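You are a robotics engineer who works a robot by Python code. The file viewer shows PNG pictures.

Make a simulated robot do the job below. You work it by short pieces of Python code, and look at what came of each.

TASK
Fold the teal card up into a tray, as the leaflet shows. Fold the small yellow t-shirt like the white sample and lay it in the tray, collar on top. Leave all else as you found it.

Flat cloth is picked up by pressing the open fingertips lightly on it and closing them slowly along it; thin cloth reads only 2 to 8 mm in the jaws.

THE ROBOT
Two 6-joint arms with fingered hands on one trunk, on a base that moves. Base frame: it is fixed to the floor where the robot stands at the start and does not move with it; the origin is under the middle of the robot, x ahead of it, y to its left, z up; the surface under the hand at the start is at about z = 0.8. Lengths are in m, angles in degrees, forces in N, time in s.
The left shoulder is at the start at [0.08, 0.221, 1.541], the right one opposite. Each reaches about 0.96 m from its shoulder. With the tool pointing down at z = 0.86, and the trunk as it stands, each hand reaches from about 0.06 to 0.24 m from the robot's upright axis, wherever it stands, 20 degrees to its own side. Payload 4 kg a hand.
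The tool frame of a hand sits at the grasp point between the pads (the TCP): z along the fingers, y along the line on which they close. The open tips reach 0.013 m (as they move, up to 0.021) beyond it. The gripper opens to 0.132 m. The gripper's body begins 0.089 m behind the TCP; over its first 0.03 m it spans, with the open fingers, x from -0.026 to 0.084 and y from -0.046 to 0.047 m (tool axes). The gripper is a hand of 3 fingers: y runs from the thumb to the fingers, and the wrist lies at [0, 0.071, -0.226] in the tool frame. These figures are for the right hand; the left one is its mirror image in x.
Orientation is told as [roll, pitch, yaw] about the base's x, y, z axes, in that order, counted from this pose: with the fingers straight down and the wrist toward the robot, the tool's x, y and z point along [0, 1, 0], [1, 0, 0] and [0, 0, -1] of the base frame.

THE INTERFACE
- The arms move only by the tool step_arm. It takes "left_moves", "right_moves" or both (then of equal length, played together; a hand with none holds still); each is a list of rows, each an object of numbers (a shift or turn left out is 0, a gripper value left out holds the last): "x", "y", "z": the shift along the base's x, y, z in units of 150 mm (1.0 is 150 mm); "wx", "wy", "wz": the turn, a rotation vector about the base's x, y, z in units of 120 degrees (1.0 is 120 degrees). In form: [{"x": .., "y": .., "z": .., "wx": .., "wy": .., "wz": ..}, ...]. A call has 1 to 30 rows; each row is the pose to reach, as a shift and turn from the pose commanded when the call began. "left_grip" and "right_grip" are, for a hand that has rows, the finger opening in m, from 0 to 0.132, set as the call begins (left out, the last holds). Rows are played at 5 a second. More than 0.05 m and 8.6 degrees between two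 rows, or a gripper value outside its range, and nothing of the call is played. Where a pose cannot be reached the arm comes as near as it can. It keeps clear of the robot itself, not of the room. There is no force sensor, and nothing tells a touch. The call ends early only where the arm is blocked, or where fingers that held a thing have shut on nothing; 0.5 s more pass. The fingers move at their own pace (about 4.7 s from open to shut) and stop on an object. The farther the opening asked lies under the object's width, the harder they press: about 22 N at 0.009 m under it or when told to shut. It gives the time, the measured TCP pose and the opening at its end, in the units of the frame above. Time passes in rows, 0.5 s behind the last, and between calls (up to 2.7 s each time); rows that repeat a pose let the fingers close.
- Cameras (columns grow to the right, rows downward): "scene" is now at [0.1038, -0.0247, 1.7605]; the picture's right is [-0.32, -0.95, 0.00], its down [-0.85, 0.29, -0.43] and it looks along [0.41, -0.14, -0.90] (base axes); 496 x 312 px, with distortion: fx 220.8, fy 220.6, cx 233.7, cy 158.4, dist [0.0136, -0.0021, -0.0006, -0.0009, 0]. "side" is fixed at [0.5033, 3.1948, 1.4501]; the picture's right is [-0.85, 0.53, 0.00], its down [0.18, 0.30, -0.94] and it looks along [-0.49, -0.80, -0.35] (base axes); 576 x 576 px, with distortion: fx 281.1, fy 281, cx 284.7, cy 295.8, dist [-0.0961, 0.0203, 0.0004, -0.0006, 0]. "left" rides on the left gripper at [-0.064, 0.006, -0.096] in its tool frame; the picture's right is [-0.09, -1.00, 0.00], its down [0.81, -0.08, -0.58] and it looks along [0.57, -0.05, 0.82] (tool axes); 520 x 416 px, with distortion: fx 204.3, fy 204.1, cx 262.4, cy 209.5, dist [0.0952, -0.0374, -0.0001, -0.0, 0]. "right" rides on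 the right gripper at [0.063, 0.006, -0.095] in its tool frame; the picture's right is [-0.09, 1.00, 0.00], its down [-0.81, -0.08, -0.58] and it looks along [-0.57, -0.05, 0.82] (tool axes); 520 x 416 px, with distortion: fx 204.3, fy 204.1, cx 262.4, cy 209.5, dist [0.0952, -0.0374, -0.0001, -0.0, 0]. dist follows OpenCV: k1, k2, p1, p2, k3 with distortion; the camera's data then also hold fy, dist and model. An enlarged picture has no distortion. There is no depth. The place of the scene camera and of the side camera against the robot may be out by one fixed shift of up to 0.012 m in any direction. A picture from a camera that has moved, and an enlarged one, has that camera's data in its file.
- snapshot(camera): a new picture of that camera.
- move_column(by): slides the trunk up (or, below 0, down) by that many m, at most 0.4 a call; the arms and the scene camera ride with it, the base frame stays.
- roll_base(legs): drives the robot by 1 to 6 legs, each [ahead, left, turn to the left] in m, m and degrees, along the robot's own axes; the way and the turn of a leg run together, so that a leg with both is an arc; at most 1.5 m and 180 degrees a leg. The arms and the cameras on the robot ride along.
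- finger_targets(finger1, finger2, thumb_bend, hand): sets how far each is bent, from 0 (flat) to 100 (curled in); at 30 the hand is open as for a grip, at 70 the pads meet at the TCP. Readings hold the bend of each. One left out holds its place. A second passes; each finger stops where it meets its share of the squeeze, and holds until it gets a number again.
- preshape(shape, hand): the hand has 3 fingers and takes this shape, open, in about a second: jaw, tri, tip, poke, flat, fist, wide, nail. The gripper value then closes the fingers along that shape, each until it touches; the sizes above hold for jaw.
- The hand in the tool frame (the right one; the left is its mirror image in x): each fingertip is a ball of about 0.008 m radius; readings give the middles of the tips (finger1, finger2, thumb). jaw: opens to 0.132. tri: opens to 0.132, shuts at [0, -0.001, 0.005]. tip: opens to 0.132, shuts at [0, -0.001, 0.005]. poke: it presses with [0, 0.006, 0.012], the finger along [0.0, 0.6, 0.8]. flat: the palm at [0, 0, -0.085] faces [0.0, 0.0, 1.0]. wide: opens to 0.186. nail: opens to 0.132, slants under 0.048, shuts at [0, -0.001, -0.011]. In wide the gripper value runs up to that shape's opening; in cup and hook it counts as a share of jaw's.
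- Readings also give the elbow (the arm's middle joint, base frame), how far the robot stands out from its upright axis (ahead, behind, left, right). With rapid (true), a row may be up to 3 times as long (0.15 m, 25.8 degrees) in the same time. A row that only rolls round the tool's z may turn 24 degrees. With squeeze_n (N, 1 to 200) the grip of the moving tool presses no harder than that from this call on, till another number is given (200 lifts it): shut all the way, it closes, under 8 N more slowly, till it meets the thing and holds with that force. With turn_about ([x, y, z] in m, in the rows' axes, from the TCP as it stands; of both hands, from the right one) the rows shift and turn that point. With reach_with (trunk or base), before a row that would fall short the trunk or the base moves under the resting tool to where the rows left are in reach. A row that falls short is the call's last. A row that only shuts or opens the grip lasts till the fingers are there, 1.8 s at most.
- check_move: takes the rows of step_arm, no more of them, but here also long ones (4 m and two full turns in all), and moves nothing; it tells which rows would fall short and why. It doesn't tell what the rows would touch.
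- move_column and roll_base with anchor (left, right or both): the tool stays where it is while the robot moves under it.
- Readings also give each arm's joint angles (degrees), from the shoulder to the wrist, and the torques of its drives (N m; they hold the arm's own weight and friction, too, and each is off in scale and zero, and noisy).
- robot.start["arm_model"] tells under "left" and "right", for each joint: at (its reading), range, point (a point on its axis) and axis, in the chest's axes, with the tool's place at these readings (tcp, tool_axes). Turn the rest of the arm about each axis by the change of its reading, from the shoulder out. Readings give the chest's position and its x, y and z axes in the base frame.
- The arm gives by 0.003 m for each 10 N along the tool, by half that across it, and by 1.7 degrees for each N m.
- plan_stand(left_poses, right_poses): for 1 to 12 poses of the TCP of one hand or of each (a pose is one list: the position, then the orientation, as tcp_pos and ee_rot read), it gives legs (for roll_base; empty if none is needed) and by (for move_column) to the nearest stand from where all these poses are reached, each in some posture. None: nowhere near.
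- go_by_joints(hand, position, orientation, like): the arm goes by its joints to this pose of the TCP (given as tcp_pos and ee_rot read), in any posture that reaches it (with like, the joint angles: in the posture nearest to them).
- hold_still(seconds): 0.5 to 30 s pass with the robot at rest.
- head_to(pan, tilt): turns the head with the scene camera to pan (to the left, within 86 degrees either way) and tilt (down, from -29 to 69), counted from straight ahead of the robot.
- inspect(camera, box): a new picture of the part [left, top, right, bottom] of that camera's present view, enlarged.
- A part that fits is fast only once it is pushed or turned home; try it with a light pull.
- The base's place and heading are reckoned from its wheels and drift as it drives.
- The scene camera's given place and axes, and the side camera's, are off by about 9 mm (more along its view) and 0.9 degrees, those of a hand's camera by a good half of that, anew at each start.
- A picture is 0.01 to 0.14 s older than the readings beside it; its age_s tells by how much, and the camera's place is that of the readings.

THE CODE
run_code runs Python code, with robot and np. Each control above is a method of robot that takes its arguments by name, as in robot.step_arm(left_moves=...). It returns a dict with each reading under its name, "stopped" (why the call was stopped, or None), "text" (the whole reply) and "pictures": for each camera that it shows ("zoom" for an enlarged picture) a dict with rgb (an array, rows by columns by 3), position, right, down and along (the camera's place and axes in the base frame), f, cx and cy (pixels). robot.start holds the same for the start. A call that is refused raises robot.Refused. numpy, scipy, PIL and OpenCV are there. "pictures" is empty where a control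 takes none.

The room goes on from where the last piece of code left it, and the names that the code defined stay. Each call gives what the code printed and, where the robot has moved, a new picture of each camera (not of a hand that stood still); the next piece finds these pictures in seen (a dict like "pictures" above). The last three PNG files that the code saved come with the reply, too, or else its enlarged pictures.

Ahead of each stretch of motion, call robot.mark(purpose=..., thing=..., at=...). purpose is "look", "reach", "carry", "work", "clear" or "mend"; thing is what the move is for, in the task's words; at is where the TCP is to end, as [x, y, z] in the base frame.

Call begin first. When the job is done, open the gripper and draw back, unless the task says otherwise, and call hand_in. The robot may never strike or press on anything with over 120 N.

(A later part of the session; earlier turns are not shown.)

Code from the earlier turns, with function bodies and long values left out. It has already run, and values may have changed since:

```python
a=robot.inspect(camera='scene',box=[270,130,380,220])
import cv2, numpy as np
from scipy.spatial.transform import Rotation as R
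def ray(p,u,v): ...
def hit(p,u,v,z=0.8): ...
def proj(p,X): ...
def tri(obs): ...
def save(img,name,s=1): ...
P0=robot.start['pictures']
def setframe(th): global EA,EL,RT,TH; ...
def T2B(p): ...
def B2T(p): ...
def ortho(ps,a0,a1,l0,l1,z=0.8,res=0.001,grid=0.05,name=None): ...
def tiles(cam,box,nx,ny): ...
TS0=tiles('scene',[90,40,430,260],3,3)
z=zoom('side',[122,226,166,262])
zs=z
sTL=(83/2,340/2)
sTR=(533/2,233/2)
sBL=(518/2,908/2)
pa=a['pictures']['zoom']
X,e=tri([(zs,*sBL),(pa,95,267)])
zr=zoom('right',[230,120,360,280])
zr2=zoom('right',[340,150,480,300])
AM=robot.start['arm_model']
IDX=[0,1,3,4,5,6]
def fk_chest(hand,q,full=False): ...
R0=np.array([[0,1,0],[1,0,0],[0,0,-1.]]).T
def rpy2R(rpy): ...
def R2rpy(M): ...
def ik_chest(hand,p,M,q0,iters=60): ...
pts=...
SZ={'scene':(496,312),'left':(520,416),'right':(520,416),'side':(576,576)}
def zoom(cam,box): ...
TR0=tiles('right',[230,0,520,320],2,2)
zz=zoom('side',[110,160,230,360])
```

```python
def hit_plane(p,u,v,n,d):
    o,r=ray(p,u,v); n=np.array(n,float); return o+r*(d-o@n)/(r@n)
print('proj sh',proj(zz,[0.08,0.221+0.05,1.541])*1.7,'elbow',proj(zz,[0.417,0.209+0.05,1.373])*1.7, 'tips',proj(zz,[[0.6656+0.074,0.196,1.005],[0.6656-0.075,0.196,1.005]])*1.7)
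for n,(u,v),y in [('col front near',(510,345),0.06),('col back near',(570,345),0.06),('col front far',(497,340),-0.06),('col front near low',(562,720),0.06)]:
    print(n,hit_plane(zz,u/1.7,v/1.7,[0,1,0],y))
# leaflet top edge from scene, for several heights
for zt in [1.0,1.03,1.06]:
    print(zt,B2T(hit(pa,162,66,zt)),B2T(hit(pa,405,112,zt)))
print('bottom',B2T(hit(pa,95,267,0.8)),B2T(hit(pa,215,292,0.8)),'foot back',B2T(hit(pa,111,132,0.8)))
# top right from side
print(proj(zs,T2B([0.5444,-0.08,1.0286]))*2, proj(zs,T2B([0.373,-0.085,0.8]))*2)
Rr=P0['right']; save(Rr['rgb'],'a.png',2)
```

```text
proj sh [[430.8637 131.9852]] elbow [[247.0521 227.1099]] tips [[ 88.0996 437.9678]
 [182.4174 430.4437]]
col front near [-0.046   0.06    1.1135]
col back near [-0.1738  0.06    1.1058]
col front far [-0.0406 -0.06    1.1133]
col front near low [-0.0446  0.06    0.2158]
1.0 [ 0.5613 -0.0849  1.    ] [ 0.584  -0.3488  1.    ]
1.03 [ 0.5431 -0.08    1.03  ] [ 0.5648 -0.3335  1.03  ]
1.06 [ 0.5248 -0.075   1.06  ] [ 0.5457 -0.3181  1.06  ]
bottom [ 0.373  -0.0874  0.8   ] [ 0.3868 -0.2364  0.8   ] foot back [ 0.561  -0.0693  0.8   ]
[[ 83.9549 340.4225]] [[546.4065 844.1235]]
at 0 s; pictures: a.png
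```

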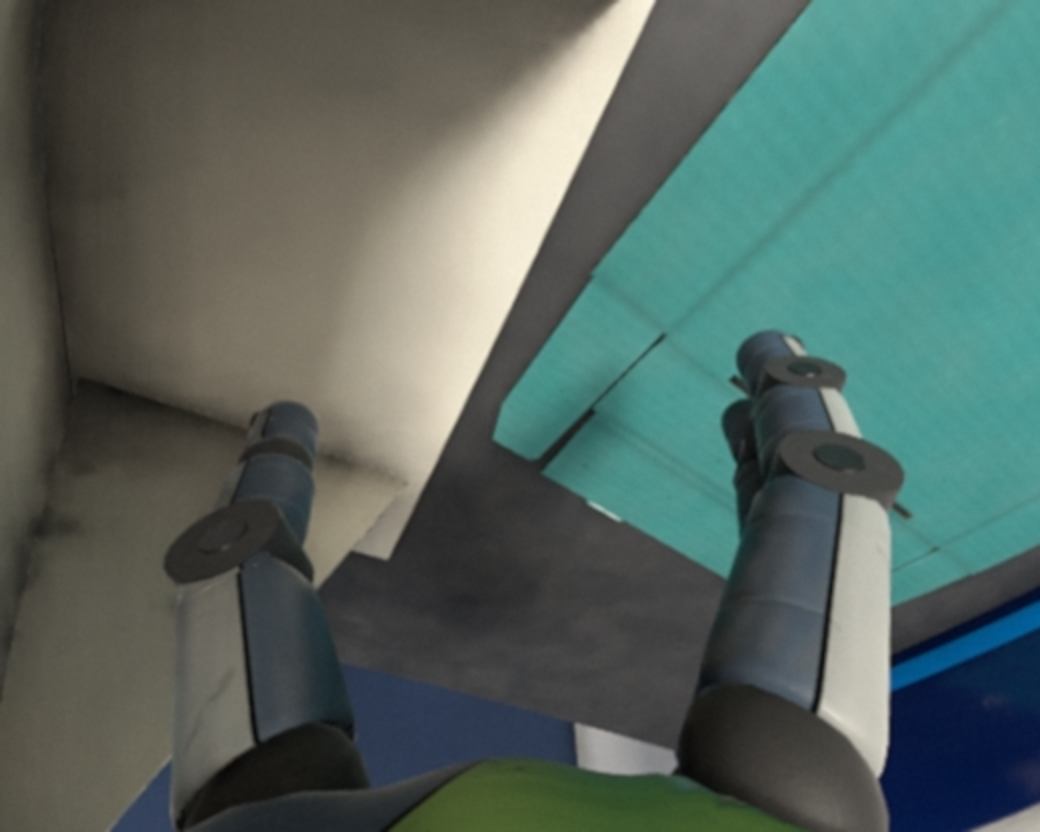

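```python
# card frame: C (centre, base frame), EV (away from robot), EU (to the left)
CTH=np.radians(-41.8)
CC=T2B([0.812,-0.112,0.8]); EV=np.array([np.cos(CTH),np.sin(CTH),0]); EU=np.array([-np.sin(CTH),np.cos(CTH),0]); EZ=np.array([0,0,1.])
def C(v,u,h=0): return CC+v*EV+u*EU+h*EZ
def Rz(d): return R.from_euler('z',d,degrees=True).as_matrix()
def toolR(yaw,tilt=0,roll=0,ref=None):
    # yaw from card's v axis; tilt>0: top of hand leans to the fingers' side (+y); roll>0: leans to +x tool
    ref=np.degrees(CTH) if ref is None else ref
    return Rz(ref+yaw)@R0@R.from_euler('x',tilt,degrees=True).as_matrix()@R.from_euler('y',-roll,degrees=True).as_matrix()
print(-toolR(0,20,0,0)[:,2],-toolR(0,0,20,0)[:,2])
def chest_of(xy,hd,z): return np.array([xy[0],xy[1],z])+Rz(hd)@np.array([0.0069,-0.003,0]),Rz(hd)@np.array(robot.start['chest axes']).T
def ik(hand,p,M,ch,q0=None):
    c,Rc=ch
    seeds=[q0] if q0 is not None else [[0,40,0,45,j5,j6,j7] for j5 in (-60,0,60) for j6 in (-70,) for j7 in (-100,0,100)]
    for s in seeds:
        q,ok=ik_chest(hand,Rc.T@(p-c),Rc.T@M,s)
        if ok: return q,True
    return q,False
# leaflet as sample points (table frame)
LTL=np.array([0.543,-0.075,1.04]); LTR=np.array([0.578,-0.465,1.04]); LBL=np.array([0.373,-0.087,0.8]); LBR=LBL+(LTR-LTL)
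LEAF=np.array([T2B(LBL+s*(LBR-LBL)+t*(LTL-LBL)) for s in np.linspace(0,1,40) for t in np.linspace(0,1,30)])
BOARD=np.array([T2B([1.04,l,z]) for l in np.arange(-0.65,0.83,0.01) for z in np.arange(0.8,0.921,0.02)])
def caps(hand,q,ch,op=0.06):
    c,Rc=ch; tcp,Rt,pts,axs=fk_chest(hand,q,True); W=lambda p:c+Rc@p
    sx=1 if hand=='right' else -1
    T=lambda x,y,z:W(tcp+Rt@np.array([sx*x,y,z]))
    k=0.045+op*0.18
    return [('upper',W(pts[1]),W(pts[2]),0.06),('elb',W(pts[2]),W(pts[3]),0.06),('fore',W(pts[3]),W(pts[4]),0.05),('wrist',W(pts[4]),T(0,0,-0.13),0.05),
            ('cam',T(0.07,0.006,-0.1),T(0.03,0,-0.13),0.022),('f',T(0,0.036,-0.087),T(0,k,-0.045),0.02),('f2',T(0,k,-0.045),T(0,op/2+0.008,0),0.015),('t',T(0,-0.036,-0.087),T(0,-k,-0.045),0.013),('t2',T(0,-k,-0.045),T(0,-op/2-0.008,0),0.012)]
def segd(P,a,b):
    d=b-a; t=np.clip((P-a)@d/(d@d),0,1); return np.linalg.norm(P-a-t[:,None]*d,axis=1).min()
def clear(hand,q,ch,P,op=0.06):
    ds=[(segd(P,a,b)-r,n) for n,a,b,r in caps(hand,q,ch,op)]; d,n=min(ds); return round(d,3),n
ch0=(np.array(robot.start['chest position']),np.array(robot.start['chest axes']).T)
print('now',clear('right',robot.start['right_joint angles'],ch0,LEAF,0.13))
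stand=T2B([0.26,-0.05,0])[:2]
tests=[('hold R',"right",C(0.0,-0.06,0.015),toolR(-90)),('hold L','left',C(0,0.06,0.015),toolR(90)),
('near L','left',C(-0.16,0.07,0.005),toolR(0,-8)),('near L30','left',C(-0.16,0.07,0.005),toolR(30,-8)),
('far L180','left',C(0.16,0.05,0.005),toolR(180,-8)),('far L150','left',C(0.16,0.05,0.005),toolR(150,-8)),('far L-150','left',C(0.16,0.05,0.005),toolR(-150,-8)),('far L0','left',C(0.12,0.05,0.005),toolR(0,8)),
('far R-150','right',C(0.16,-0.05,0.005),toolR(-150,-8)),('far R180','right',C(0.16,-0.05,0.005),toolR(180,-8)),
('end L','left',C(0,0.23,0.005),toolR(90,8)),('end R','right',C(0,-0.23,0.005),toolR(-90,8)),('end R hi','right',C(0,-0.12,0.12),toolR(-90,0)),('ear R','right',C(-0.15,-0.2,0.03),toolR(-60,0))]
for zc in [1.5,1.42,1.35]:
    ch=chest_of(stand,-41.8,zc); print('z',zc)
    for n,h,p,M in tests:
        q,ok=ik(h,p,M,ch); print('  %-10s'%n,ok,np.round(q[IDX]),clear(h,q,ch,LEAF),clear(h,q,ch,BOARD))
```

```text
[ 0.342  -0.      0.9397] [-0.      0.342   0.9397]
now (np.float64(-0.015), 'wrist')
z 1.5
  hold R     True [-10.  19.  58.  41. -73.  89.] (np.float64(-0.003), 'elb') (np.float64(0.143), 'cam')
  hold L     True [-11.  19.  57.  41. -72.  90.] (np.float64(0.121), 'elb') (np.float64(0.13), 'cam')
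  near L     True [ -24.    2.   79.   13. -111.   25.] (np.float64(0.067), 'fore') (np.float64(0.311), 'f')
  near L30   True [ -21.    0.   81.   25. -102.   52.] (np.float64(0.078), 'fore') (np.float64(0.315), 'fore')
  far L180   False [-17.  43.  22. -10. -33. 172.] (np.float64(0.17), 'elb') (np.float64(0.023), 't')
  far L150   False [-15.  42.  22.  10. -34. 159.] (np.float64(0.173), 'elb') (np.float64(0.038), 't')
  far L-150  False [-19.  55.   2. -32. -34. 172.] (np.float64(0.213), 'elb') (np.float64(0.013), 't')
  far L0     False [ -14.   53.    6.    9. -103.   12.] (np.float64(0.22), 'elb') (np.float64(0.125), 'f')
  far R-150  False [-14.  42.  23.  10. -34. 158.] (np.float64(0.116), 'elb') (np.float64(0.045), 't')
  far R180   False [-16.  43.  22. -10. -33. 172.] (np.float64(0.123), 'elb') (np.float64(0.033), 't')
  end L      True [ 13.  22.  49.  47. -86.  68.] (np.float64(0.219), 'elb') (np.float64(0.111), 'cam')
  end R      True [ 14.  22.  49.  46. -87.  67.] (np.float64(-0.005), 'elb') (np.float64(0.162), 'cam')
  end R hi   True [ -3.  14.  82.  40. -93.  96.] (np.float64(0.021), 'elb') (np.float64(0.176), 'cam')
  ear R      True [   7.   -2.   87.   33. -109.   57.] (np.float64(-0.025), 'fore') (np.float64(0.309), 'cam')
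z 1.42
  hold R     True [-10.  16.  76.  39. -85.  99.] (np.float64(-0.055), 'elb') (np.float64(0.143), 'cam')
  hold L     True [-11.  16.  75.  39. -84. 100.] (np.float64(0.112), 'elb') (np.float64(0.13), 'cam')
  near L     False [ -24.    0.   95.   15. -115.   29.] (np.float64(0.067), 'fore') (np.float64(0.286), 'f')
  near L30   True [ -21.   -1.   97.   27. -114.   58.] (np.float64(0.078), 'fore') (np.float64(0.315), 'wrist')
  far L180   False [-17.  46.  29. -12. -43. 172.] (np.float64(0.145), 'elb') (np.float64(-0.009), 't')
  far L150   False [-15.  51.  16.  13. -36. 156.] (np.float64(0.172), 'elb') (np.float64(0.002), 'cam')
  far L-150  False [-19.  53.  22. -29. -51. 172.] (np.float64(0.172), 'elb') (np.float64(-0.005), 't2')
  far L0     False [ -14.   57.    7.   10. -106.   13.] (np.float64(0.204), 'elb') (np.float64(0.088), 'f')
  far R-150  False [-14.  50.  17.  14. -37. 155.] (np.float64(0.112), 'elb') (np.float64(0.01), 't')
  far R180   False [-16.  55.   8. -15. -32. 172.] (np.float64(0.14), 'elb') (np.float64(-0.004), 't')
  end L      True [ 13.  17.  71.  47. -98.  79.] (np.float64(0.196), 'elb') (np.float64(0.111), 'cam')
  end R      True [ 14.  17.  70.  47. -98.  79.] (np.float64(-0.056), 'elb') (np.float64(0.162), 'cam')
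  end R hi   True [  -3.   16.   93.   41. -103.  105.] (np.float64(-0.03), 'elb') (np.float64(0.176), 'cam')
  ear R      False [   7.   -3.  102.   36. -115.   65.] (np.float64(-0.048), 'fore') (np.float64(0.297), 'cam')
z 1.35
  hold R     True [-10.  16.  87.  39. -94. 106.] (np.float64(-0.055), 'elb') (np.float64(0.143), 'cam')
  hold L     True [-11.  16.  87.  39. -93. 107.] (np.float64(0.119), 'elb') (np.float64(0.13), 'cam')
  near L     False [ -23.    2.  108.   18. -115.   33.] (np.float64(0.072), 'fore') (np.float64(0.253), 'f')
  near L30   False [ -21.   -0.  108.   30. -115.   65.] (np.float64(0.082), 'fore') (np.float64(0.293), 'f')
  far L180   True [ -16.   42.   44.  -10.  -56. -160.] (np.float64(0.103), 'elb') (np.float64(-0.007), 't')
  far L150   True [-15.  42.  44.  10. -56. 161.] (np.float64(0.111), 'elb') (np.float64(-0.005), 'cam')
  far L-150  True [ -18.   46.   38.  -26.  -63. -124.] (np.float64(0.106), 'elb') (np.float64(-0.005), 't')
  far L0     False [ -14.   61.    9.   11. -108.   14.] (np.float64(0.187), 'upper') (np.float64(0.054), 'f')
  far R-150  True [-14.  42.  45.  10. -56. 160.] (np.float64(0.007), 'elb') (np.float64(0.005), 't')
  far R180   True [ -16.   42.   45.  -10.  -56. -161.] (np.float64(0.006), 'elb') (np.float64(0.001), 't')
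  end L      True [  13.   16.   83.   49. -106.   89.] (np.float64(0.194), 'upper') (np.float64(0.111), 'cam')
  end R      True [  14.   17.   83.   49. -106.   88.] (np.float64(-0.056), 'elb') (np.float64(0.162), 'cam')
  end R hi   True [  -3.   19.  101.   43. -111.  112.] (np.float64(-0.055), 'elb') (np.float64(0.176), 'cam')
  ear R      False [   8.   -1.  112.   41. -115.   74.] (np.float64(-0.048), 'fore') (np.float64(0.273), 'cam')
at 0 s; pictures: none, as the robot has not moved
```

```python
from scipy.optimize import least_squares
def adj(p,rv,dt=(0,0,0)):
    q=dict(p); Rm=R.from_rotvec(rv).as_matrix()
    for k in ['right','down','along']: q[k]=Rm@np.array(p[k])
    q['position']=np.array(p['position'])+np.array(dt); return q
zc=zoom('side',[80,240,140,275])
obs=[(zs,(518/2,910/2),T2B([0.378,-0.092,0.802])),(zs,(108/2,912/2),T2B([0.566,-0.074,0.802])),
     (zc,(533/2,855/2),T2B([0.335,0.578,0.80])),(zc,(918/2,712/2),T2B([0.335,0.244,0.80])),(zc,(20/2,640/2),T2B([0.998,0.11,0.802])),
     (zc,(150/2,475/2),np.array([0.6656+0.074,0.196,1.005])),(zc,(500/2,440/2),np.array([0.6656-0.0755,0.196,1.006])),(zc,(878/2,410/2),np.array([0.3244+0.0736,-0.5693,0.892]))]
f=lambda x:np.concatenate([proj(adj(p,x),X)[0]-uv for p,uv,X in obs])
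s=least_squares(f,np.zeros(3)); SIDE_RV=s.x; print(np.degrees(s.x),s.fun.round(1))
zs2=adj(zs,SIDE_RV)
X,e=tri([(zs2,*sTL),(pa,162,66)]); print('TL',B2T(X),e); TLb=X
print('TR',B2T(hit_plane(zs2,*sTR,T2B([np.cos(np.radians(5.1)),np.sin(np.radians(5.1)),0]),X@T2B([np.cos(np.radians(5.1)),np.sin(np.radians(5.1)),0]))))
# foot's back edge from the right hand camera
print('foot',B2T(hit(Rr,390/2,557/2,0.803)),B2T(hit(Rr,655/2,0,0.803)))
```

```text
[-0.519   0.4532 -0.1515] [ 2.8  1.8  1.4  1.5 -0.1  1.8  3.2 -0.3  5.1 -0.3 -3.6 -4.  -4.2 -1.1 -5.9 -0.2]
TL [ 0.524  -0.0737  1.0638] [np.float64(0.0014714107154916208), np.float64(0.0014714107154916824)]
TR [ 0.5618 -0.4979  1.0651]
foot [ 0.6115 -0.4848  0.803 ] [ 0.585  -0.1683  0.803 ]
at 0 s; pictures: 026_zoom.png
```

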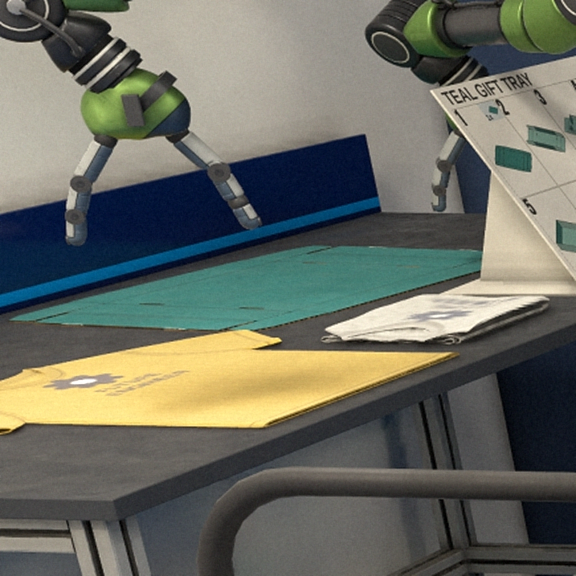

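```python
import time
LTL=np.array([0.528,-0.078,1.062]); LTR=np.array([0.565,-0.497,1.062]); LBL=np.array([0.378,-0.092,0.8]); LBR=LBL+(LTR-LTL)
LEAF=np.array([T2B(LBL+s*(LBR-LBL)+t*(LTL-LBL)) for s in np.linspace(0,1,40) for t in np.linspace(0,1,20)])
print('now',clear('right',robot.start['right_joint angles'],ch0,LEAF,0.13))
# analytic IK (wrist point first, then the three wrist joints)
def _rot(ax,a):
    x,y,z=ax; c=np.cos(a); s=np.sin(a); t=1-c
    return np.array([[t*x*x+c,t*x*y-s*z,t*x*z+s*y],[t*x*y+s*z,t*y*y+c,t*y*z-s*x],[t*x*z-s*y,t*y*z+s*x,t*z*z+c]])
_AX={h:[np.array(AM[h]['axis'][i])/np.linalg.norm(AM[h]['axis'][i]) for i in IDX] for h in AM}
_PT={h:[np.array(AM[h]['point'][i]) for i in IDX] for h in AM}
def fk_chest(hand,q,full=False):
    m=AM[hand]; Rm=np.eye(3); t=np.zeros(3); pts=[];axs=[]
    for k,i in enumerate(IDX):
        ax=_AX[hand][k]; p=_PT[hand][k]
        pts.append(Rm@p+t); axs.append(Rm@ax)
        Ri=_rot(ax,np.radians(q[i]-m['at'][i])); t=Rm@(p-Ri@p)+t; Rm=Rm@Ri
    tcp=Rm@np.array(m['tcp'])+t; Rt=Rm@np.array(m['tool_axes']).T
    return (tcp,Rt,np.array(pts),np.array(axs)) if full else (tcp,Rt)
def ik_chest(hand,p,M,q0,iters=30):
    q=np.array(q0,float); rg=np.array(AM[hand]['range'])
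    for it in range(iters):
        tcp,Rt,pts,axs=fk_chest(hand,q,True)
        e=np.r_[p-tcp,0.3*cv2.Rodrigues(M@Rt.T)[0].ravel()]
        if np.linalg.norm(e)<3e-4: return q,True
        J=np.concatenate([np.cross(axs,tcp-pts),0.3*axs],1).T
        dq=np.degrees(J.T@np.linalg.solve(J@J.T+1e-4*np.eye(6),e)); s=np.abs(dq).max()
        if s>25: dq*=25/s
        q[IDX]+=dq; q=np.clip(q,rg[:,0],rg[:,1])
    return q,False
def ik(hand,p,M,ch,q0=None):
    c,Rc=ch
    seeds=[q0] if q0 is not None else [[0,30,0,50,30,-80,90],[0,30,0,50,-30,-80,-90]]
    for s in seeds:
        q,ok=ik_chest(hand,Rc.T@(p-c),Rc.T@M,s)
        if ok: return q,True
    return q,False
tests=[('hold R',"right",C(-0.02,-0.06,0.015),toolR(-90)),('hold L','left',C(-0.02,0.06,0.015),toolR(90)),
('end L','left',C(-0.02,0.23,0.005),toolR(90,8)),('end L hi','left',C(-0.02,0.12,0.12),toolR(90,0)),('end R','right',C(-0.02,-0.23,0.005),toolR(-90,8)),('end R hi','right',C(-0.02,-0.12,0.12),toolR(-90,0)),('ear R','right',C(-0.13,-0.2,0.03),toolR(-60,0)),
('far ear R','right',C(0.12,-0.2,0.03),toolR(-110,0)),('far ear L','left',C(0.12,0.2,0.03),toolR(110,0)),
('near L30','left',C(-0.16,0.07,0.005),toolR(20,-8)),('far L','left',C(0.16,0.08,0.005),toolR(150,-8))]
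t0=time.time(); res=[]
for l in [-0.1,0.0,0.1,0.2]:
  for hd in [-42,-60]:
    for zc in [1.58,1.52,1.46]:
        ch=chest_of(T2B([0.27,l,0])[:2],hd,zc); s=''
        for n,h,p,M in tests:
            q,ok=ik(h,p,M,ch); s+=' %6.3f'%clear(h,q,ch,LEAF)[0] if ok else '    -- '
        print(l,hd,zc,s)
print([t[0] for t in tests],time.time()-t0)
```

```text
now (np.float64(0.009), 'wrist')
-0.1 -42 1.58   0.050  0.123    --   0.150  0.043  0.048 -0.008    --     --   0.073    -- 
-0.1 -42 1.52  -0.016  0.099  0.191  0.131 -0.025  0.006 -0.035    --     --   0.069    -- 
-0.1 -42 1.46  -0.055  0.092  0.165  0.119 -0.048 -0.034 -0.046  0.024  0.180  0.071    -- 
-0.1 -60 1.58     --   0.097  0.202  0.126    --   0.074  0.001    --     --   0.064    -- 
-0.1 -60 1.52   0.038  0.078  0.147  0.103  0.023  0.027 -0.029    --   0.179  0.060  0.170
-0.1 -60 1.46  -0.035  0.072  0.119  0.089 -0.044 -0.014 -0.044    --   0.135  0.061  0.103
0.0 -42 1.58   0.042  0.172  0.278  0.197    --   0.049 -0.003    --     --   0.099    -- 
0.0 -42 1.52  -0.019  0.147  0.242  0.182 -0.009  0.007 -0.032    --     --   0.097    -- 
0.0 -42 1.46  -0.054  0.142  0.232  0.174 -0.057 -0.032    --   0.051  0.232  0.099    -- 
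0.0 -60 1.58     --   0.148  0.235  0.179    --   0.075  0.009    --     --   0.098    -- 
0.0 -60 1.52   0.024  0.135  0.208  0.165    --   0.028 -0.025    --   0.224  0.097    -- 
0.0 -60 1.46  -0.040  0.134  0.196  0.158 -0.031 -0.014 -0.045    --   0.194  0.099  0.165
0.1 -42 1.58   0.058    --     --   0.240    --   0.058  0.011    --     --   0.115    -- 
0.1 -42 1.52  -0.010  0.190  0.293  0.228    --   0.014 -0.024    --     --   0.114    -- 
0.1 -42 1.46  -0.055  0.183  0.290  0.219 -0.026 -0.025    --     --   0.287  0.115    -- 
0.1 -60 1.58     --   0.194  0.284  0.231    --   0.090  0.035    --     --   0.116    -- 
0.1 -60 1.52   0.043  0.183  0.273  0.218    --   0.038 -0.012    --   0.278  0.116    -- 
0.1 -60 1.46  -0.031  0.182  0.271  0.211    --  -0.004    --     --   0.258  0.117    -- 
0.2 -42 1.58     --     --     --   0.240    --   0.081  0.047    --     --     --     -- 
0.2 -42 1.52   0.015    --   0.332  0.240    --   0.034 -0.002    --     --   0.120    -- 
0.2 -42 1.46  -0.036  0.211  0.332  0.240    --  -0.007    --     --     --   0.120    -- 
0.2 -60 1.58     --     --   0.332  0.240    --     --     --     --     --   0.120    -- 
0.2 -60 1.52     --   0.213  0.327  0.240    --   0.064  0.023    --   0.330  0.120    -- 
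0.2 -60 1.46  -0.003  0.211  0.328  0.240    --   0.018    --     --   0.312  0.120    -- 
['hold R', 'hold L', 'end L', 'end L hi', 'end R', 'end R hi', 'ear R', 'far ear R', 'far ear L', 'near L30', 'far L'] 0.8035187721252441
at 0 s; pictures: none, as the robot has not moved
```

```python
def caps(hand,q,ch,op=0.06):
    c,Rc=ch; tcp,Rt,pts,axs=fk_chest(hand,q,True); W=lambda p:c+Rc@p
    sx=1 if hand=='right' else -1
    T=lambda x,y,z:W(tcp+Rt@np.array([sx*x,y,z]))
    k=0.045+op*0.18; m=pts[3]+0.25*(pts[4]-pts[3])
    return [('upper',W(pts[1]),W(pts[2]),0.055),('elb',W(pts[2]),W(pts[3]),0.053),('fore',W(pts[3]),W(m),0.046),('fore2',W(m),W(pts[4]),0.04),('wrist',W(pts[4]),T(0,0,-0.13),0.047),
            ('cam',T(0.07,0.006,-0.1),T(0.03,0,-0.13),0.022),('f',T(0,0.036,-0.087),T(0,k,-0.045),0.02),('f2',T(0,k,-0.045),T(0,op/2+0.008,0),0.015),('t',T(0,-0.036,-0.087),T(0,-k,-0.045),0.013),('t2',T(0,-k,-0.045),T(0,-op/2-0.008,0),0.012)]
def clear(hand,q,ch,P,op=0.06):
    ds=[(segd(P,a,b)-r,n) for n,a,b,r in caps(hand,q,ch,op)]; d,n=min(ds); return round(float(d),3),n
def armgap(ql,qr,ch,ol=0.05,orr=0.02):
    best=(9,'')
    for n,a,b,r in caps('left',ql,ch,ol):
        P=a+np.linspace(0,1,8)[:,None]*(b-a)
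        for n2,a2,b2,r2 in caps('right',qr,ch,orr):
            d=segd(P,a2,b2)-r-r2
            if d<best[0]: best=(round(float(d),3),n+'/'+n2)
    return best
A=[('holdR',"right",C(0.0,-0.06,0.015),toolR(-70,10)),('near L','left',C(-0.16,0.07,0.005),toolR(20,-8)),('near L2','left',C(-0.09,0.07,0.03),toolR(20,-8)),('far L','left',C(0.16,0.08,0.005),toolR(150,-8)),('far ear L','left',C(0.15,0.2,0.03),toolR(120,0)),('end L','left',C(0,0.23,0.005),toolR(90,8))]
B=[('holdL','left',C(0.0,0.06,0.015),toolR(90)),('end R','right',C(0,-0.23,0.005),toolR(-90,8)),('end R hi','right',C(0,-0.12,0.12),toolR(-90,0)),('ear R','right',C(-0.13,-0.2,0.03),toolR(-40,10)),('far ear R','right',C(0.15,-0.2,0.03),toolR(-130,0))]
for l in [-0.16,-0.1,-0.04]:
  for hd in [-45,-55,-65]:
    for zc in [1.585,1.55,1.51,1.47]:
        ch=chest_of(T2B([0.285,l,0])[:2],hd,zc); s=''
        for G in (A,B):
          for n,h,p,M in G:
            q,ok=ik(h,p,M,ch); s+=' %6.3f'%clear(h,q,ch,LEAF)[0] if ok else '    -- '
          s+=' |'
        print('%5.2f %d %.3f'%(l,hd,zc),s)
print([t[0] for t in A+B])
```

```text
-0.16 -45 1.585     --   0.058  0.072    --     --     --  |  0.115    --   0.066  0.017    --  |
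-0.16 -45 1.550     --   0.052  0.057    --     --   0.218 |  0.092  0.013  0.040 -0.008    --  |
-0.16 -45 1.510   0.045  0.050  0.047    --   0.248  0.163 |  0.073 -0.026  0.013 -0.032  0.121 |
-0.16 -45 1.470  -0.001    --     --   0.127  0.170  0.133 |  0.062 -0.043 -0.013    --   0.050 |
-0.16 -55 1.585     --   0.050  0.062    --     --     --  |  0.099    --   0.083  0.033    --  |
-0.16 -55 1.550     --   0.043  0.046    --     --   0.186 |  0.076    --   0.054  0.002    --  |
-0.16 -55 1.510     --   0.040  0.035  0.140  0.183  0.137 |  0.057 -0.008  0.024 -0.025    --  |
-0.16 -55 1.470   0.036    --     --   0.093  0.141  0.108 |  0.046 -0.043 -0.002    --     --  |
-0.16 -65 1.585     --   0.037  0.049    --     --   0.235 |  0.084    --   0.111    --     --  |
-0.16 -65 1.550     --   0.028  0.031  0.169  0.218  0.164 |  0.060    --   0.074  0.021    --  |
-0.16 -65 1.510     --   0.023  0.018  0.109  0.156  0.116 |  0.037    --   0.041 -0.014    --  |
-0.16 -65 1.470     --     --     --   0.070  0.120  0.085 |  0.023 -0.022  0.013 -0.040    --  |
-0.10 -45 1.585     --   0.084  0.101    --     --     --  |  0.138    --   0.064  0.019    --  |
-0.10 -45 1.550     --   0.082  0.089    --     --   0.221 |  0.120  0.022  0.038 -0.007    --  |
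-0.10 -45 1.510   0.035  0.080  0.081    --   0.241  0.186 |  0.107 -0.021  0.011    --     --  |
-0.10 -45 1.470  -0.009  0.082    --   0.161  0.190  0.166 |  0.100 -0.050 -0.015    --   0.054 |
-0.10 -55 1.585     --   0.081  0.092    --     --   0.239 |  0.123    --   0.079  0.034    --  |
-0.10 -55 1.550     --   0.077  0.081    --   0.262  0.194 |  0.107    --   0.051  0.003    --  |
-0.10 -55 1.510     --   0.075  0.074  0.169  0.195  0.160 |  0.095 -0.000  0.022 -0.025    --  |
-0.10 -55 1.470   0.022  0.076    --   0.124  0.163  0.141 |  0.089 -0.040 -0.004    --     --  |
-0.10 -65 1.585     --   0.071  0.081    --     --   0.214 |  0.108    --   0.104    --     --  |
-0.10 -65 1.550     --   0.066  0.069  0.188  0.215  0.170 |  0.091    --   0.070  0.023    --  |
-0.10 -65 1.510     --   0.064  0.061  0.133  0.168  0.135 |  0.077    --   0.038 -0.012    --  |
-0.10 -65 1.470     --   0.065    --   0.099  0.139  0.113 |  0.071 -0.014  0.010    --     --  |
-0.04 -45 1.585     --   0.102  0.126    --     --     --  |  0.166    --   0.064  0.024    --  |
-0.04 -45 1.550     --   0.101  0.118    --     --   0.242 |  0.148  0.043  0.039 -0.002    --  |
-0.04 -45 1.510   0.033  0.100  0.112    --   0.262  0.220 |  0.138 -0.009  0.011    --     --  |
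-0.04 -45 1.470  -0.009  0.101  0.110    --   0.218  0.206 |  0.134 -0.043 -0.015    --   0.066 |
-0.04 -55 1.585     --   0.101  0.121    --     --   0.248 |  0.151    --   0.079  0.043    --  |
-0.04 -55 1.550     --   0.100  0.114    --   0.272  0.220 |  0.138    --   0.051  0.008    --  |
-0.04 -55 1.510     --   0.100  0.109  0.209  0.220  0.196 |  0.130  0.019  0.022    --     --  |
-0.04 -55 1.470   0.019  0.101  0.107  0.160  0.194  0.183 |  0.127 -0.029 -0.004    --     --  |
-0.04 -65 1.585     --   0.098  0.114    --   0.298  0.225 |  0.138    --   0.104    --     --  |
-0.04 -65 1.550     --   0.096  0.106  0.222  0.231  0.195 |  0.126    --   0.070  0.033    --  |
-0.04 -65 1.510     --   0.095  0.100  0.166  0.193  0.169 |  0.118    --   0.038 -0.007    --  |
-0.04 -65 1.470     --   0.096    --   0.135  0.170  0.155 |  0.115  0.008  0.010    --     --  |
['holdR', 'near L', 'near L2', 'far L', 'far ear L', 'end L', 'holdL', 'end R', 'end R hi', 'ear R', 'far ear R']
at 0 s; pictures: none, as the robot has not moved
```

```python
STAND=T2B([0.28,-0.07,0])[:2]; HD=-54
def base_at(s): # arc/linear blend
    return np.array([-0.0023,0.0017])*(1-s)+STAND*s, HD*s
for pos in [(-0.05,-0.12,0.17),(-0.08,-0.15,0.2),(-0.03,-0.12,0.14)]:
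  for yaw,tl,ro in [(-70,0,0),(-70,-10,-15),(-90,0,-15),(-50,-15,-15),(-70,-10,-25)]:
    for zc in [1.541,1.585]:
        p=C(*pos); M=toolR(yaw,tl,ro); s=''; q=None
        for t in np.linspace(0,1,6):
            xy,hd=base_at(t); ch=chest_of(xy,hd,zc); q,ok=ik('right',p,M,ch)
            s+=' %6.3f(%4d)'%(clear('right',q,ch,LEAF)[0],q[5]) if ok else '     --      '
        if '--' not in s: print(pos,yaw,tl,ro,zc,s)
print(STAND)
```

```text
(-0.05, -0.12, 0.17) -70 0 0 1.541   0.104(-104)  0.079(-106)  0.066(-106)  0.059(-105)  0.054(-104)  0.051(-103)
(-0.05, -0.12, 0.17) -70 0 0 1.585   0.150( -94)  0.113( -99)  0.098(-100)  0.090( -99)  0.085( -98)  0.081( -98)
(-0.05, -0.12, 0.17) -70 -10 -15 1.541   0.077( -97)  0.068( -97)  0.063( -96)  0.061( -95)  0.059( -93)  0.058( -92)
(-0.05, -0.12, 0.17) -70 -10 -15 1.585   0.101( -91)  0.091( -91)  0.086( -90)  0.083( -88)  0.081( -87)  0.080( -86)
(-0.05, -0.12, 0.17) -90 0 -15 1.541   0.072( -89)  0.064( -88)  0.060( -86)  0.058( -84)  0.057( -82)  0.057( -80)
(-0.05, -0.12, 0.17) -90 0 -15 1.585   0.096( -83)  0.086( -82)  0.082( -80)  0.080( -78)  0.079( -76)  0.078( -75)
(-0.05, -0.12, 0.17) -50 -15 -15 1.541   0.079(-104)  0.069(-105)  0.064(-104)  0.061(-103)  0.059(-102)  0.058(-101)
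(-0.05, -0.12, 0.17) -50 -15 -15 1.585   0.104( -97)  0.093( -98)  0.087( -98)  0.084( -97)  0.082( -95)  0.081( -95)
(-0.05, -0.12, 0.17) -70 -10 -25 1.541   0.070( -93)  0.065( -92)  0.063( -90)  0.062( -88)  0.061( -86)  0.061( -84)
(-0.05, -0.12, 0.17) -70 -10 -25 1.585   0.089( -87)  0.083( -86)  0.080( -84)  0.079( -82)  0.078( -80)  0.078( -78)
(-0.08, -0.15, 0.2) -70 0 0 1.585   0.131(-107)  0.111(-109)  0.101(-109)  0.095(-107)  0.092(-106)  0.090(-105)
(-0.08, -0.15, 0.2) -70 -10 -15 1.541   0.091(-105)  0.084(-105)  0.081(-104)  0.080(-102)  0.079(-100)  0.079( -99)
(-0.08, -0.15, 0.2) -70 -10 -15 1.585   0.103( -99)  0.103( -99)  0.103( -98)  0.101( -96)  0.101( -94)  0.101( -93)
(-0.08, -0.15, 0.2) -90 0 -15 1.541   0.089( -96)  0.084( -95)  0.082( -93)  0.082( -91)  0.082( -89)  0.082( -87)
(-0.08, -0.15, 0.2) -90 0 -15 1.585   0.107( -91)  0.105( -90)  0.102( -88)  0.101( -85)  0.101( -83)  0.100( -81)
(-0.08, -0.15, 0.2) -50 -15 -15 1.541   0.091(-112)  0.084(-112)  0.081(-112)  0.079(-110)  0.078(-109)  0.077(-108)
(-0.08, -0.15, 0.2) -50 -15 -15 1.585   0.094(-106)  0.094(-106)  0.094(-105)  0.094(-104)  0.094(-103)  0.094(-101)
(-0.08, -0.15, 0.2) -70 -10 -25 1.541   0.081(-100)  0.081( -99)  0.081( -97)  0.081( -95)  0.081( -93)  0.081( -91)
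(-0.08, -0.15, 0.2) -70 -10 -25 1.585   0.081( -95)  0.081( -94)  0.081( -91)  0.081( -89)  0.081( -87)  0.081( -85)
(-0.03, -0.12, 0.14) -70 0 0 1.541   0.147( -89)  0.086( -99)  0.067(-100)  0.057(-100)  0.051( -99)  0.047( -99)
(-0.03, -0.12, 0.14) -70 -10 -15 1.541   0.070( -91)  0.057( -92)  0.051( -91)  0.047( -90)  0.045( -88)  0.043( -87)
(-0.03, -0.12, 0.14) -70 -10 -15 1.585   0.098( -83)  0.083( -85)  0.075( -84)  0.071( -83)  0.068( -82)  0.067( -81)
(-0.03, -0.12, 0.14) -90 0 -15 1.541   0.062( -83)  0.051( -83)  0.045( -81)  0.042( -79)  0.040( -78)  0.039( -76)
(-0.03, -0.12, 0.14) -90 0 -15 1.585   0.090( -76)  0.075( -77)  0.069( -76)  0.065( -74)  0.063( -72)  0.062( -70)
(-0.03, -0.12, 0.14) -50 -15 -15 1.541   0.074( -97)  0.060( -99)  0.053( -99)  0.049( -98)  0.046( -97)  0.045( -96)
(-0.03, -0.12, 0.14) -50 -15 -15 1.585   0.103( -89)  0.086( -91)  0.078( -92)  0.073( -91)  0.071( -90)  0.069( -89)
(-0.03, -0.12, 0.14) -70 -10 -25 1.541   0.056( -87)  0.048( -87)  0.044( -85)  0.043( -83)  0.042( -81)  0.041( -80)
(-0.03, -0.12, 0.14) -70 -10 -25 1.585   0.079( -80)  0.070( -80)  0.065( -79)  0.062( -77)  0.061( -75)  0.060( -74)
[ 0.1854 -0.2212]
at 0 s; pictures: none, as the robot has not moved
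```

```python
ST={'r':robot.start}
CMD={h:[np.array(robot.start[h+'_tcp_pos']),rpy2R(robot.start[h+'_ee_rot'])] for h in ('left','right')}
def cur(h): r=ST['r']; return np.array(r[h+'_tcp_pos']),rpy2R(r[h+'_ee_rot'])
def chest(): r=ST['r']; return np.array(r['chest position']),np.array(r['chest axes']).T
def upd(r,sync=()):
    ST['r']=r
    for h in sync: CMD[h]=list(cur(h))
    return r
def toC(p): d=np.array(p)-CC; return np.array([d@EV,d@EU,d[2]])
def show(r=None):
    r=r or ST['r']
    for h in ('left','right'):
        p,M=cur(h); e=p-CMD[h][0]
        print(h,'C',toC(p).round(4),'err mm',(np.array([e@EV,e@EU,e[2]])*1000).round(1),'rot err %.1f'%np.degrees(np.linalg.norm(R.from_matrix(M@CMD[h][1].T).as_rotvec())),'open',r[h+'_opening'],'bend',r[h+'_bend'],'q',r[h+'_joint angles'])
    print('stopped',r['stopped'],'chest z',r['chest position'][2],'t',r['clock'])
def dense(start,wps,smooth=2):
    P=[np.array(start[0],float)]+[np.array(w[0],float) for w in wps]; Ms=[start[1]]
    for w in wps: Ms.append(w[1] if w[1] is not None else Ms[-1])
    N=[list(x) for x in zip(P,Ms)]
    def lerp(a,b,t): return [a[0]+(b[0]-a[0])*t,R.from_rotvec(t*R.from_matrix(b[1]@a[1].T).as_rotvec()).as_matrix()@a[1]]
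    for _ in range(smooth):
        if len(N)<3: break
        O=[N[0]]
        for i in range(len(N)-1):
            if i>0: O.append(lerp(N[i],N[i+1],0.25))
            if i<len(N)-2: O.append(lerp(N[i],N[i+1],0.75))
        O.append(N[-1]); N=O
    return N,lerp
def path(start,wps,step=0.035,astep=7.0,smooth=2,n=None,ease=True):
    N,lerp=dense(start,wps,smooth)
    L=np.array([max(np.linalg.norm(N[i+1][0]-N[i][0])/step,np.degrees(np.linalg.norm(R.from_matrix(N[i+1][1]@N[i][1].T).as_rotvec()))/astep,1e-6) for i in range(len(N)-1)])
    S=np.r_[0,np.cumsum(L)]; need=int(np.ceil(S[-1]*(1.2 if ease else 1)-1e-6)); n=n or max(need,1)
    out=[]
    for k in range(1,n+1):
        t=k/n
        if ease and n>3: t=0.65*t+0.35*(0.5-0.5*np.cos(np.pi*t))
        s=t*S[-1]; i=min(np.searchsorted(S,s,side='right')-1,len(L)-1); out.append(lerp(N[i],N[i+1],min((s-S[i])/L[i],1)))
    return out
def rows(h,poses,base=None):
    p0,M0=base or CMD[h]; o=[]
    for p,M in poses:
        d=(p-p0)/0.15; w=np.degrees(R.from_matrix(M@M0.T).as_rotvec())/120
        o.append(dict(x=float(d[0]),y=float(d[1]),z=float(d[2]),wx=float(w[0]),wy=float(w[1]),wz=float(w[2])))
    return o
def simul(L=None,Rr=None,ch=None,op=(0.05,0.05),q0=None,verbose=True):
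    ch=ch or chest(); q=q0 or {h:np.array(ST['r'][h+'_joint angles'],float) for h in ('left','right')}; q=dict(q)
    n=max(len(L or []),len(Rr or [])); worst={}; bad=[]; jm={}
    for k in range(n):
        for h,Pp,o in (('left',L,op[0]),('right',Rr,op[1])):
            if not Pp: continue
            p,M=Pp[min(k,len(Pp)-1)]; qn,ok=ik(h,p,M,ch,q[h])
            if not ok: bad.append((h[0],k))
            jm[h]=max(jm.get(h,0),np.abs(qn-q[h]).max()); q[h]=qn
            for nm,PP in (('leaf',LEAF),('board',BOARD)):
                c=clear(h,qn,ch,PP,o)+(k,); key=h[0]+'-'+nm
                if key not in worst or c<worst[key]: worst[key]=c
        c=armgap(q['left'],q['right'],ch,*op)+(k,)
        if 'arms' not in worst or c<worst['arms']: worst['arms']=c
    if verbose: print('n',n,'bad',bad,worst,'maxjump',{h:round(v) for h,v in jm.items()},'end q',{h:np.round(q[h][IDX]) for h in q})
    return q,bad,worst
def play(L=None,Rr=None,lg=None,rg=None,**kw):
    n=max(len(L or []),len(Rr or []))
    if L: L=L+[L[-1]]*(n-len(L))
    if Rr: Rr=Rr+[Rr[-1]]*(n-len(Rr))
    for i in range(0,n,30):
        a=dict(kw)
        if L:
            a['left_moves']=rows('left',L[i:i+30])
            if lg is not None and i==0: a['left_grip']=float(lg)
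        if Rr:
            a['right_moves']=rows('right',Rr[i:i+30])
            if rg is not None and i==0: a['right_grip']=float(rg)
        r=upd(robot.step_arm(**a))
        if L: CMD['left']=list(L[i:i+30][-1])
        if Rr: CMD['right']=list(Rr[i:i+30][-1])
        if r['stopped']: print('STOPPED',r['text']); break
    show(r); return r
def mark(purpose,thing,at): robot.mark(purpose=purpose,thing=thing,at=[round(float(x),4) for x in at])
p0,M0=CMD['right']
RP=path(CMD['right'],[(p0+T2B([0.11,0.02,0.012]),M0),(C(-0.05,-0.12,0.17),toolR(-70))])
LP=path(CMD['left'],[(np.array([0.47,0.24,1.0]),toolR(55,0,0,0))],n=len(RP))
q,bad,w=simul(LP,RP,op=(0.1,0.12))
for t in np.linspace(0,1,6):
    xy,hd=base_at(t); ch=chest_of(xy,hd,1.541); qr,ok=ik('right',*RP[-1],ch)
    print(clear('left',q['left'],ch,LEAF),armgap(q['left'],qr,ch),toC(ch[0]+ch[1]@fk_chest('left',q['left'])[0]))
print(robot.check_move(left_moves=rows('left',LP),right_moves=rows('right',RP))['text'])
```

```text
n 22 bad [('l', 1), ('l', 2), ('l', 3), ('l', 4), ('l', 5), ('l', 6), ('l', 7), ('l', 8), ('l', 9), ('l', 10), ('r', 10), ('l', 11), ('l', 12), ('l', 13), ('r', 13), ('l', 14), ('r', 14), ('l', 15), ('r', 15), ('l', 16), ('r', 16), ('l', 17), ('r', 17), ('l', 18), ('r', 18), ('l', 19), ('r', 19), ('l', 20), ('r', 20), ('l', 21), ('r', 21)] {'l-leaf': (0.546, 't', 21), 'l-board': (0.56, 'f2', 2), 'r-leaf': (0.032, 'wrist', 0), 'r-board': (0.226, 'f2', 13), 'arms': (0.332, 'upper/upper', 0)} maxjump {'left': 10, 'right': 189} end q {'left': array([  11.,    9.,   96.,   36., -115.,   62.]), 'right': array([  55.,  124.,    2.,   64., -104., -172.])}
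(0.553, 't') (0.332, 'upper/upper') [-0.5862  0.5633  0.204 ]
(0.445, 't') (0.332, 'upper/upper') [-0.4326  0.5014  0.204 ]
(0.346, 't') (0.332, 'upper/upper') [-0.2907  0.4225  0.204 ]
(0.273, 't') (0.332, 'upper/upper') [-0.1636  0.3291  0.204 ]
(0.212, 'elb') (0.227, 't/t') [-0.0537  0.2242  0.204 ]
(0.157, 'elb') (0.133, 't/t') [0.0372 0.1112 0.204 ]
left hand would fall short: row 2, 3, 4, 5, 6, 7, 8, 9, 10, 11, 12, 13, 14, 15, 16, 17, 18, 19, 20, 21, 22 (row 2: joint 3 at its end (1 is at the shoulder); short by 0.009 m and 2.0 degrees; no clear posture reaches the last pose from here; it does with the base 0.0 m ahead and 0.2 to the left; it does with the tool turned by [25.0, -17.0, 0.0] degrees about the base axes; with reach_with the robot looks for a place from which the rows are in reach)
left fingertips at the last pose, as now bent (base frame): [[0.519, 0.295, 0.997], [0.499, 0.309, 0.997], [0.424, 0.18, 0.998]]
right fingertips at the last pose, as now bent (base frame): [[0.456, -0.696, 0.966], [0.434, -0.687, 0.966], [0.501, -0.553, 0.967]]
at 0 s; pictures: scene, side
```

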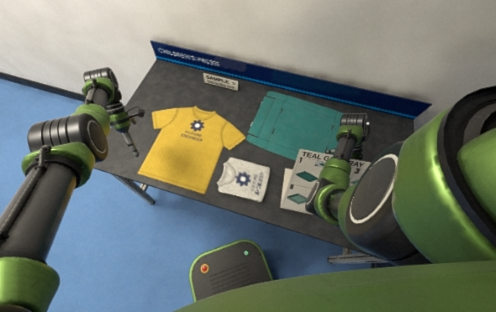

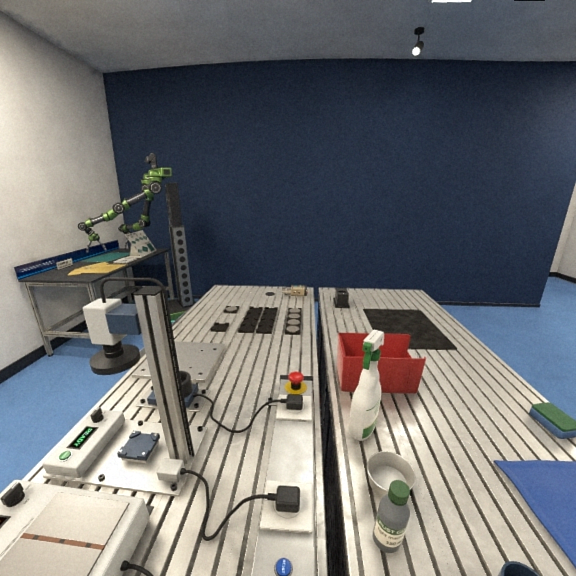

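```python
def leanR(M,dv=0,du=0):
    # lean the top of the hand by dv deg toward +v and du deg toward +u
    return R.from_rotvec(np.radians(dv)*EU-np.radians(du)*EV).as_matrix()@M
p0,M0=CMD['right']
RP=path(CMD['right'],[(p0+T2B([0.09,0.02,0.012]),toolR(15)),(C(-0.07,-0.12,0.17),toolR(-70))])
Ml=R.from_euler('y',-14,degrees=True).as_matrix()@toolR(45,0,0,0)
LP=path(CMD['left'],[(np.array([0.58,0.21,0.98]),R.from_euler('y',-14,degrees=True).as_matrix()@toolR(20,0,0,0)),(np.array([0.40,0.22,0.92]),Ml)],n=len(RP))
q,bad,w=simul(LP,RP,op=(0.1,0.12))
for t in np.linspace(0,1,6):
    xy,hd=base_at(t); ch=chest_of(xy,hd,1.541); qr,ok=ik('right',*RP[-1],ch)
    print(ok,clear('right',qr,ch,LEAF),clear('left',q['left'],ch,LEAF),armgap(q['left'],qr,ch),toC(ch[0]+ch[1]@fk_chest('left',q['left'])[0]))
print(robot.check_move(left_moves=rows('left',LP),right_moves=rows('right',RP))['text'])
```

```text
n 20 bad [('l', 0), ('l', 1), ('l', 2), ('l', 3), ('r', 3), ('l', 4), ('r', 4), ('l', 5), ('r', 5), ('l', 6), ('r', 6), ('l', 7), ('r', 7), ('l', 8), ('r', 8), ('l', 9), ('r', 9), ('l', 10), ('r', 10), ('l', 11), ('r', 11), ('l', 12), ('r', 12), ('l', 13), ('l', 14), ('l', 15), ('l', 16)] {'l-leaf': (0.488, 't2', 19), 'l-board': (0.557, 'f2', 1), 'r-leaf': (0.026, 'wrist', 0), 'r-board': (0.256, 'f2', 9), 'arms': (0.332, 'upper/upper', 0)} maxjump {'left': 12, 'right': 7} end q {'left': array([   9.,  -10.,  104.,   26., -112.,   39.]), 'right': array([  52.,   33.,   55.,   35., -107.,   64.])}
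True (0.091, 'elb') (0.495, 't') (0.332, 'upper/upper') [-0.6676  0.46    0.1199]
True (0.072, 'elb') (0.399, 't') (0.332, 'upper/upper') [-0.5319  0.4152  0.1199]
True (0.062, 'elb') (0.305, 'cam') (0.332, 'upper/upper') [-0.4044  0.3565  0.1199]
True (0.056, 'elb') (0.223, 'cam') (0.326, 'cam/t') [-0.2877  0.2855  0.1199]
True (0.053, 'elb') (0.166, 'wrist') (0.209, 'cam/t') [-0.1837  0.2046  0.1199]
True (0.05, 'elb') (0.14, 'elb') (0.107, 'cam/t') [-0.0942  0.1164  0.1199]
left hand would fall short: row 1, 2, 3, 4, 5, 6, 7, 8, 9, 10, 11, 12, 13, 14, 15, 16, 17, 18, 19, 20 (row 1: joint 5 at its end (1 is at the shoulder); short by 0.006 m and 2.0 degrees; another posture of the arm reaches the last pose; with reach_with the robot looks for a place from which the rows are in reach)
right hand would fall short: row 5, 6, 7, 8, 9, 10, 11, 12, 13 (row 5: joint 5 at its end (1 is at the shoulder); short by 0.012 m and 6.0 degrees; another posture of the arm reaches the last pose; with reach_with the robot looks for a place from which the rows are in reach)
left fingertips at the last pose, as now bent (base frame): [[0.457, 0.265, 0.932], [0.44, 0.282, 0.928], [0.346, 0.168, 0.905]]
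right fingertips at the last pose, as now bent (base frame): [[0.442, -0.683, 0.966], [0.419, -0.674, 0.966], [0.486, -0.54, 0.967]]
at 0 s; pictures: scene, side
```

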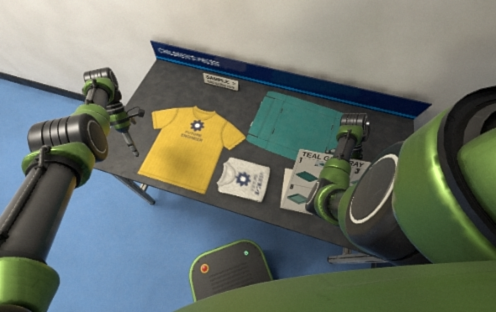

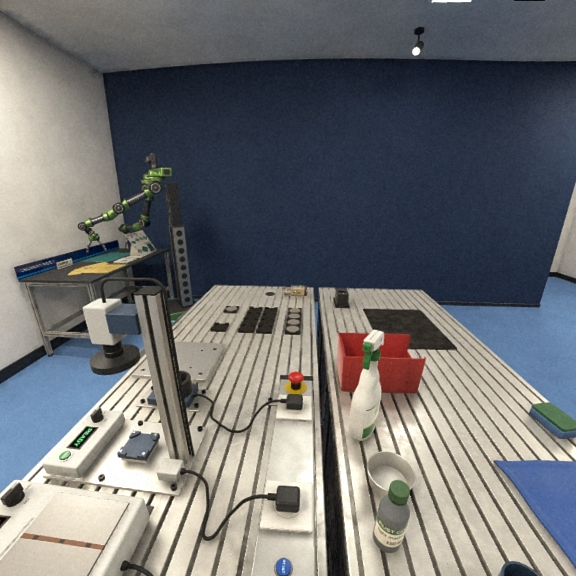

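```python
def qpath(h,Pp,ch=None,q=None):
    ch=ch or chest(); q=np.array(ST['r'][h+'_joint angles'],float) if q is None else q
    rg=AM[h]['range'][5][:]; AM[h]['range'][5]=[-170,170]; o=[]
    for p,M in Pp:
        q,ok=ik(h,p,M,ch,q); o.append(np.r_[q[IDX],ok])
    AM[h]['range'][5]=rg
    return np.array(o).round()
p0,M0=CMD['right']
RP=path(CMD['right'],[(p0+T2B([0.08,0.015,-0.005]),leanR(toolR(30),-3)),(C(-0.09,-0.135,0.10),leanR(toolR(-15),-8)),(C(-0.07,-0.12,0.17),toolR(-70))])
print(qpath('right',RP)[:,[2,4,6]].T)
Ry=lambda d:R.from_euler('y',d,degrees=True).as_matrix()
LP=path(CMD['left'],[(np.array([0.66,0.20,0.94]),Ry(-14)@toolR(10,0,0,0)),(np.array([0.40,0.22,0.915]),Ry(-16)@toolR(45,0,0,0))],n=len(RP))
print(qpath('left',LP)[:,[2,4,6]].T)
q,bad,w=simul(LP,RP,op=(0.1,0.12))
print(robot.check_move(left_moves=rows('left',LP),right_moves=rows('right',RP))['text'])
```

```text
[[  66.   60.   54.   50.   46.   44.   43.   42.   42.   42.   43.   44.   45.   46.   48.   49.   51.   52.   53.   55.]
 [-111. -111. -110. -110. -109. -109. -109. -109. -110. -110. -110. -111. -111. -111. -111. -110. -110. -109. -108. -107.]
 [   1.    1.    1.    1.    1.    1.    1.    1.    1.    1.    1.    1.    1.    1.    1.    1.    1.    1.    1.    1.]]
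[[  16.   26.   31.   37.   45.   52.   58.   64.   70.   75.   79.   83.   87.   91.   94.   96.   99.  101.  102.  104.]
 [-111. -113. -112. -112. -112. -112. -113. -114. -114. -115. -114. -115. -114. -114. -113. -113. -112. -111. -111. -110.]
 [   1.    1.    1.    1.    1.    1.    1.    1.    1.    1.    1.    1.    1.    1.    1.    1.    1.    1.    1.    1.]]
n 20 bad [] {'l-leaf': (0.486, 't2', 19), 'l-board': (0.563, 'f2', 0), 'r-leaf': (0.032, 'wrist', 0), 'r-board': (0.255, 'f2', 9), 'arms': (0.332, 'upper/upper', 0)} maxjump {'left': 10, 'right': 7} end q {'left': array([   9.,  -11.,  104.,   26., -110.,   37.]), 'right': array([  52.,   33.,   55.,   35., -107.,   64.])}
every row is in reach
left fingertips at the last pose, as now bent (base frame): [[0.456, 0.265, 0.929], [0.44, 0.282, 0.924], [0.347, 0.168, 0.898]]
right fingertips at the last pose, as now bent (base frame): [[0.442, -0.683, 0.966], [0.419, -0.674, 0.966], [0.486, -0.54, 0.967]]
at 0 s; pictures: scene, side
```

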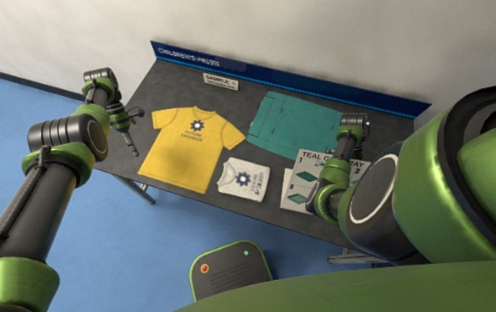

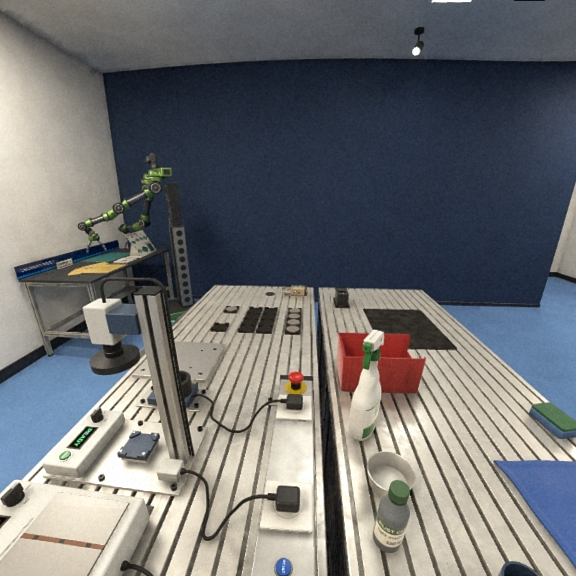

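```python
LP=path(CMD['left'],[(np.array([0.66,0.20,0.94]),Ry(-17)@toolR(10,0,0,0)),(np.array([0.40,0.22,0.915]),Ry(-16)@toolR(45,0,0,0))],n=len(RP))
mark('reach','teal card',RP[-1][0])
r=upd(robot.preshape(shape='nail',hand='left')); print(r['left_fingertips'],r['left_opening'],r['left_bend'])
r=play(LP,RP,lg=0.044,rg=0.05)
print(r['left_fingertips'],r['right_fingertips'])
```

```text
[[-0.0126, 0.0739, 0.0044], [0.0123, 0.0739, 0.0049], [0.0002, -0.0755, 0.0038]] 0.1318 [30.0, 30.0, 30.0]
left C [-0.671   0.4585  0.1166] err mm [-3.3 -1.5  1.6] rot err 0.2 open 0.0432 bend [60.0, 60.0, 48.0] q [9.7, -11.6, 0.0, 104.8, 26.0, -110.4, 36.8]
right C [-0.0717 -0.1202  0.1707] err mm [-1.7 -0.2  0.7] rot err 0.2 open 0.0499 bend [55.0, 55.0, 55.0] q [52.3, 32.2, 0.0, 56.4, 35.5, -108.0, 64.8]
stopped None chest z 1.5413 t 6.4
[[-0.0122, 0.0302, -0.0092], [0.0119, 0.0302, -0.0093], [0.0005, -0.0306, -0.011]] [[0.0125, 0.0332, 0.0047], [-0.0121, 0.0325, 0.0049], [0.0004, -0.0348, 0.0038]]
at 6 s; pictures: scene, right, left, side
```

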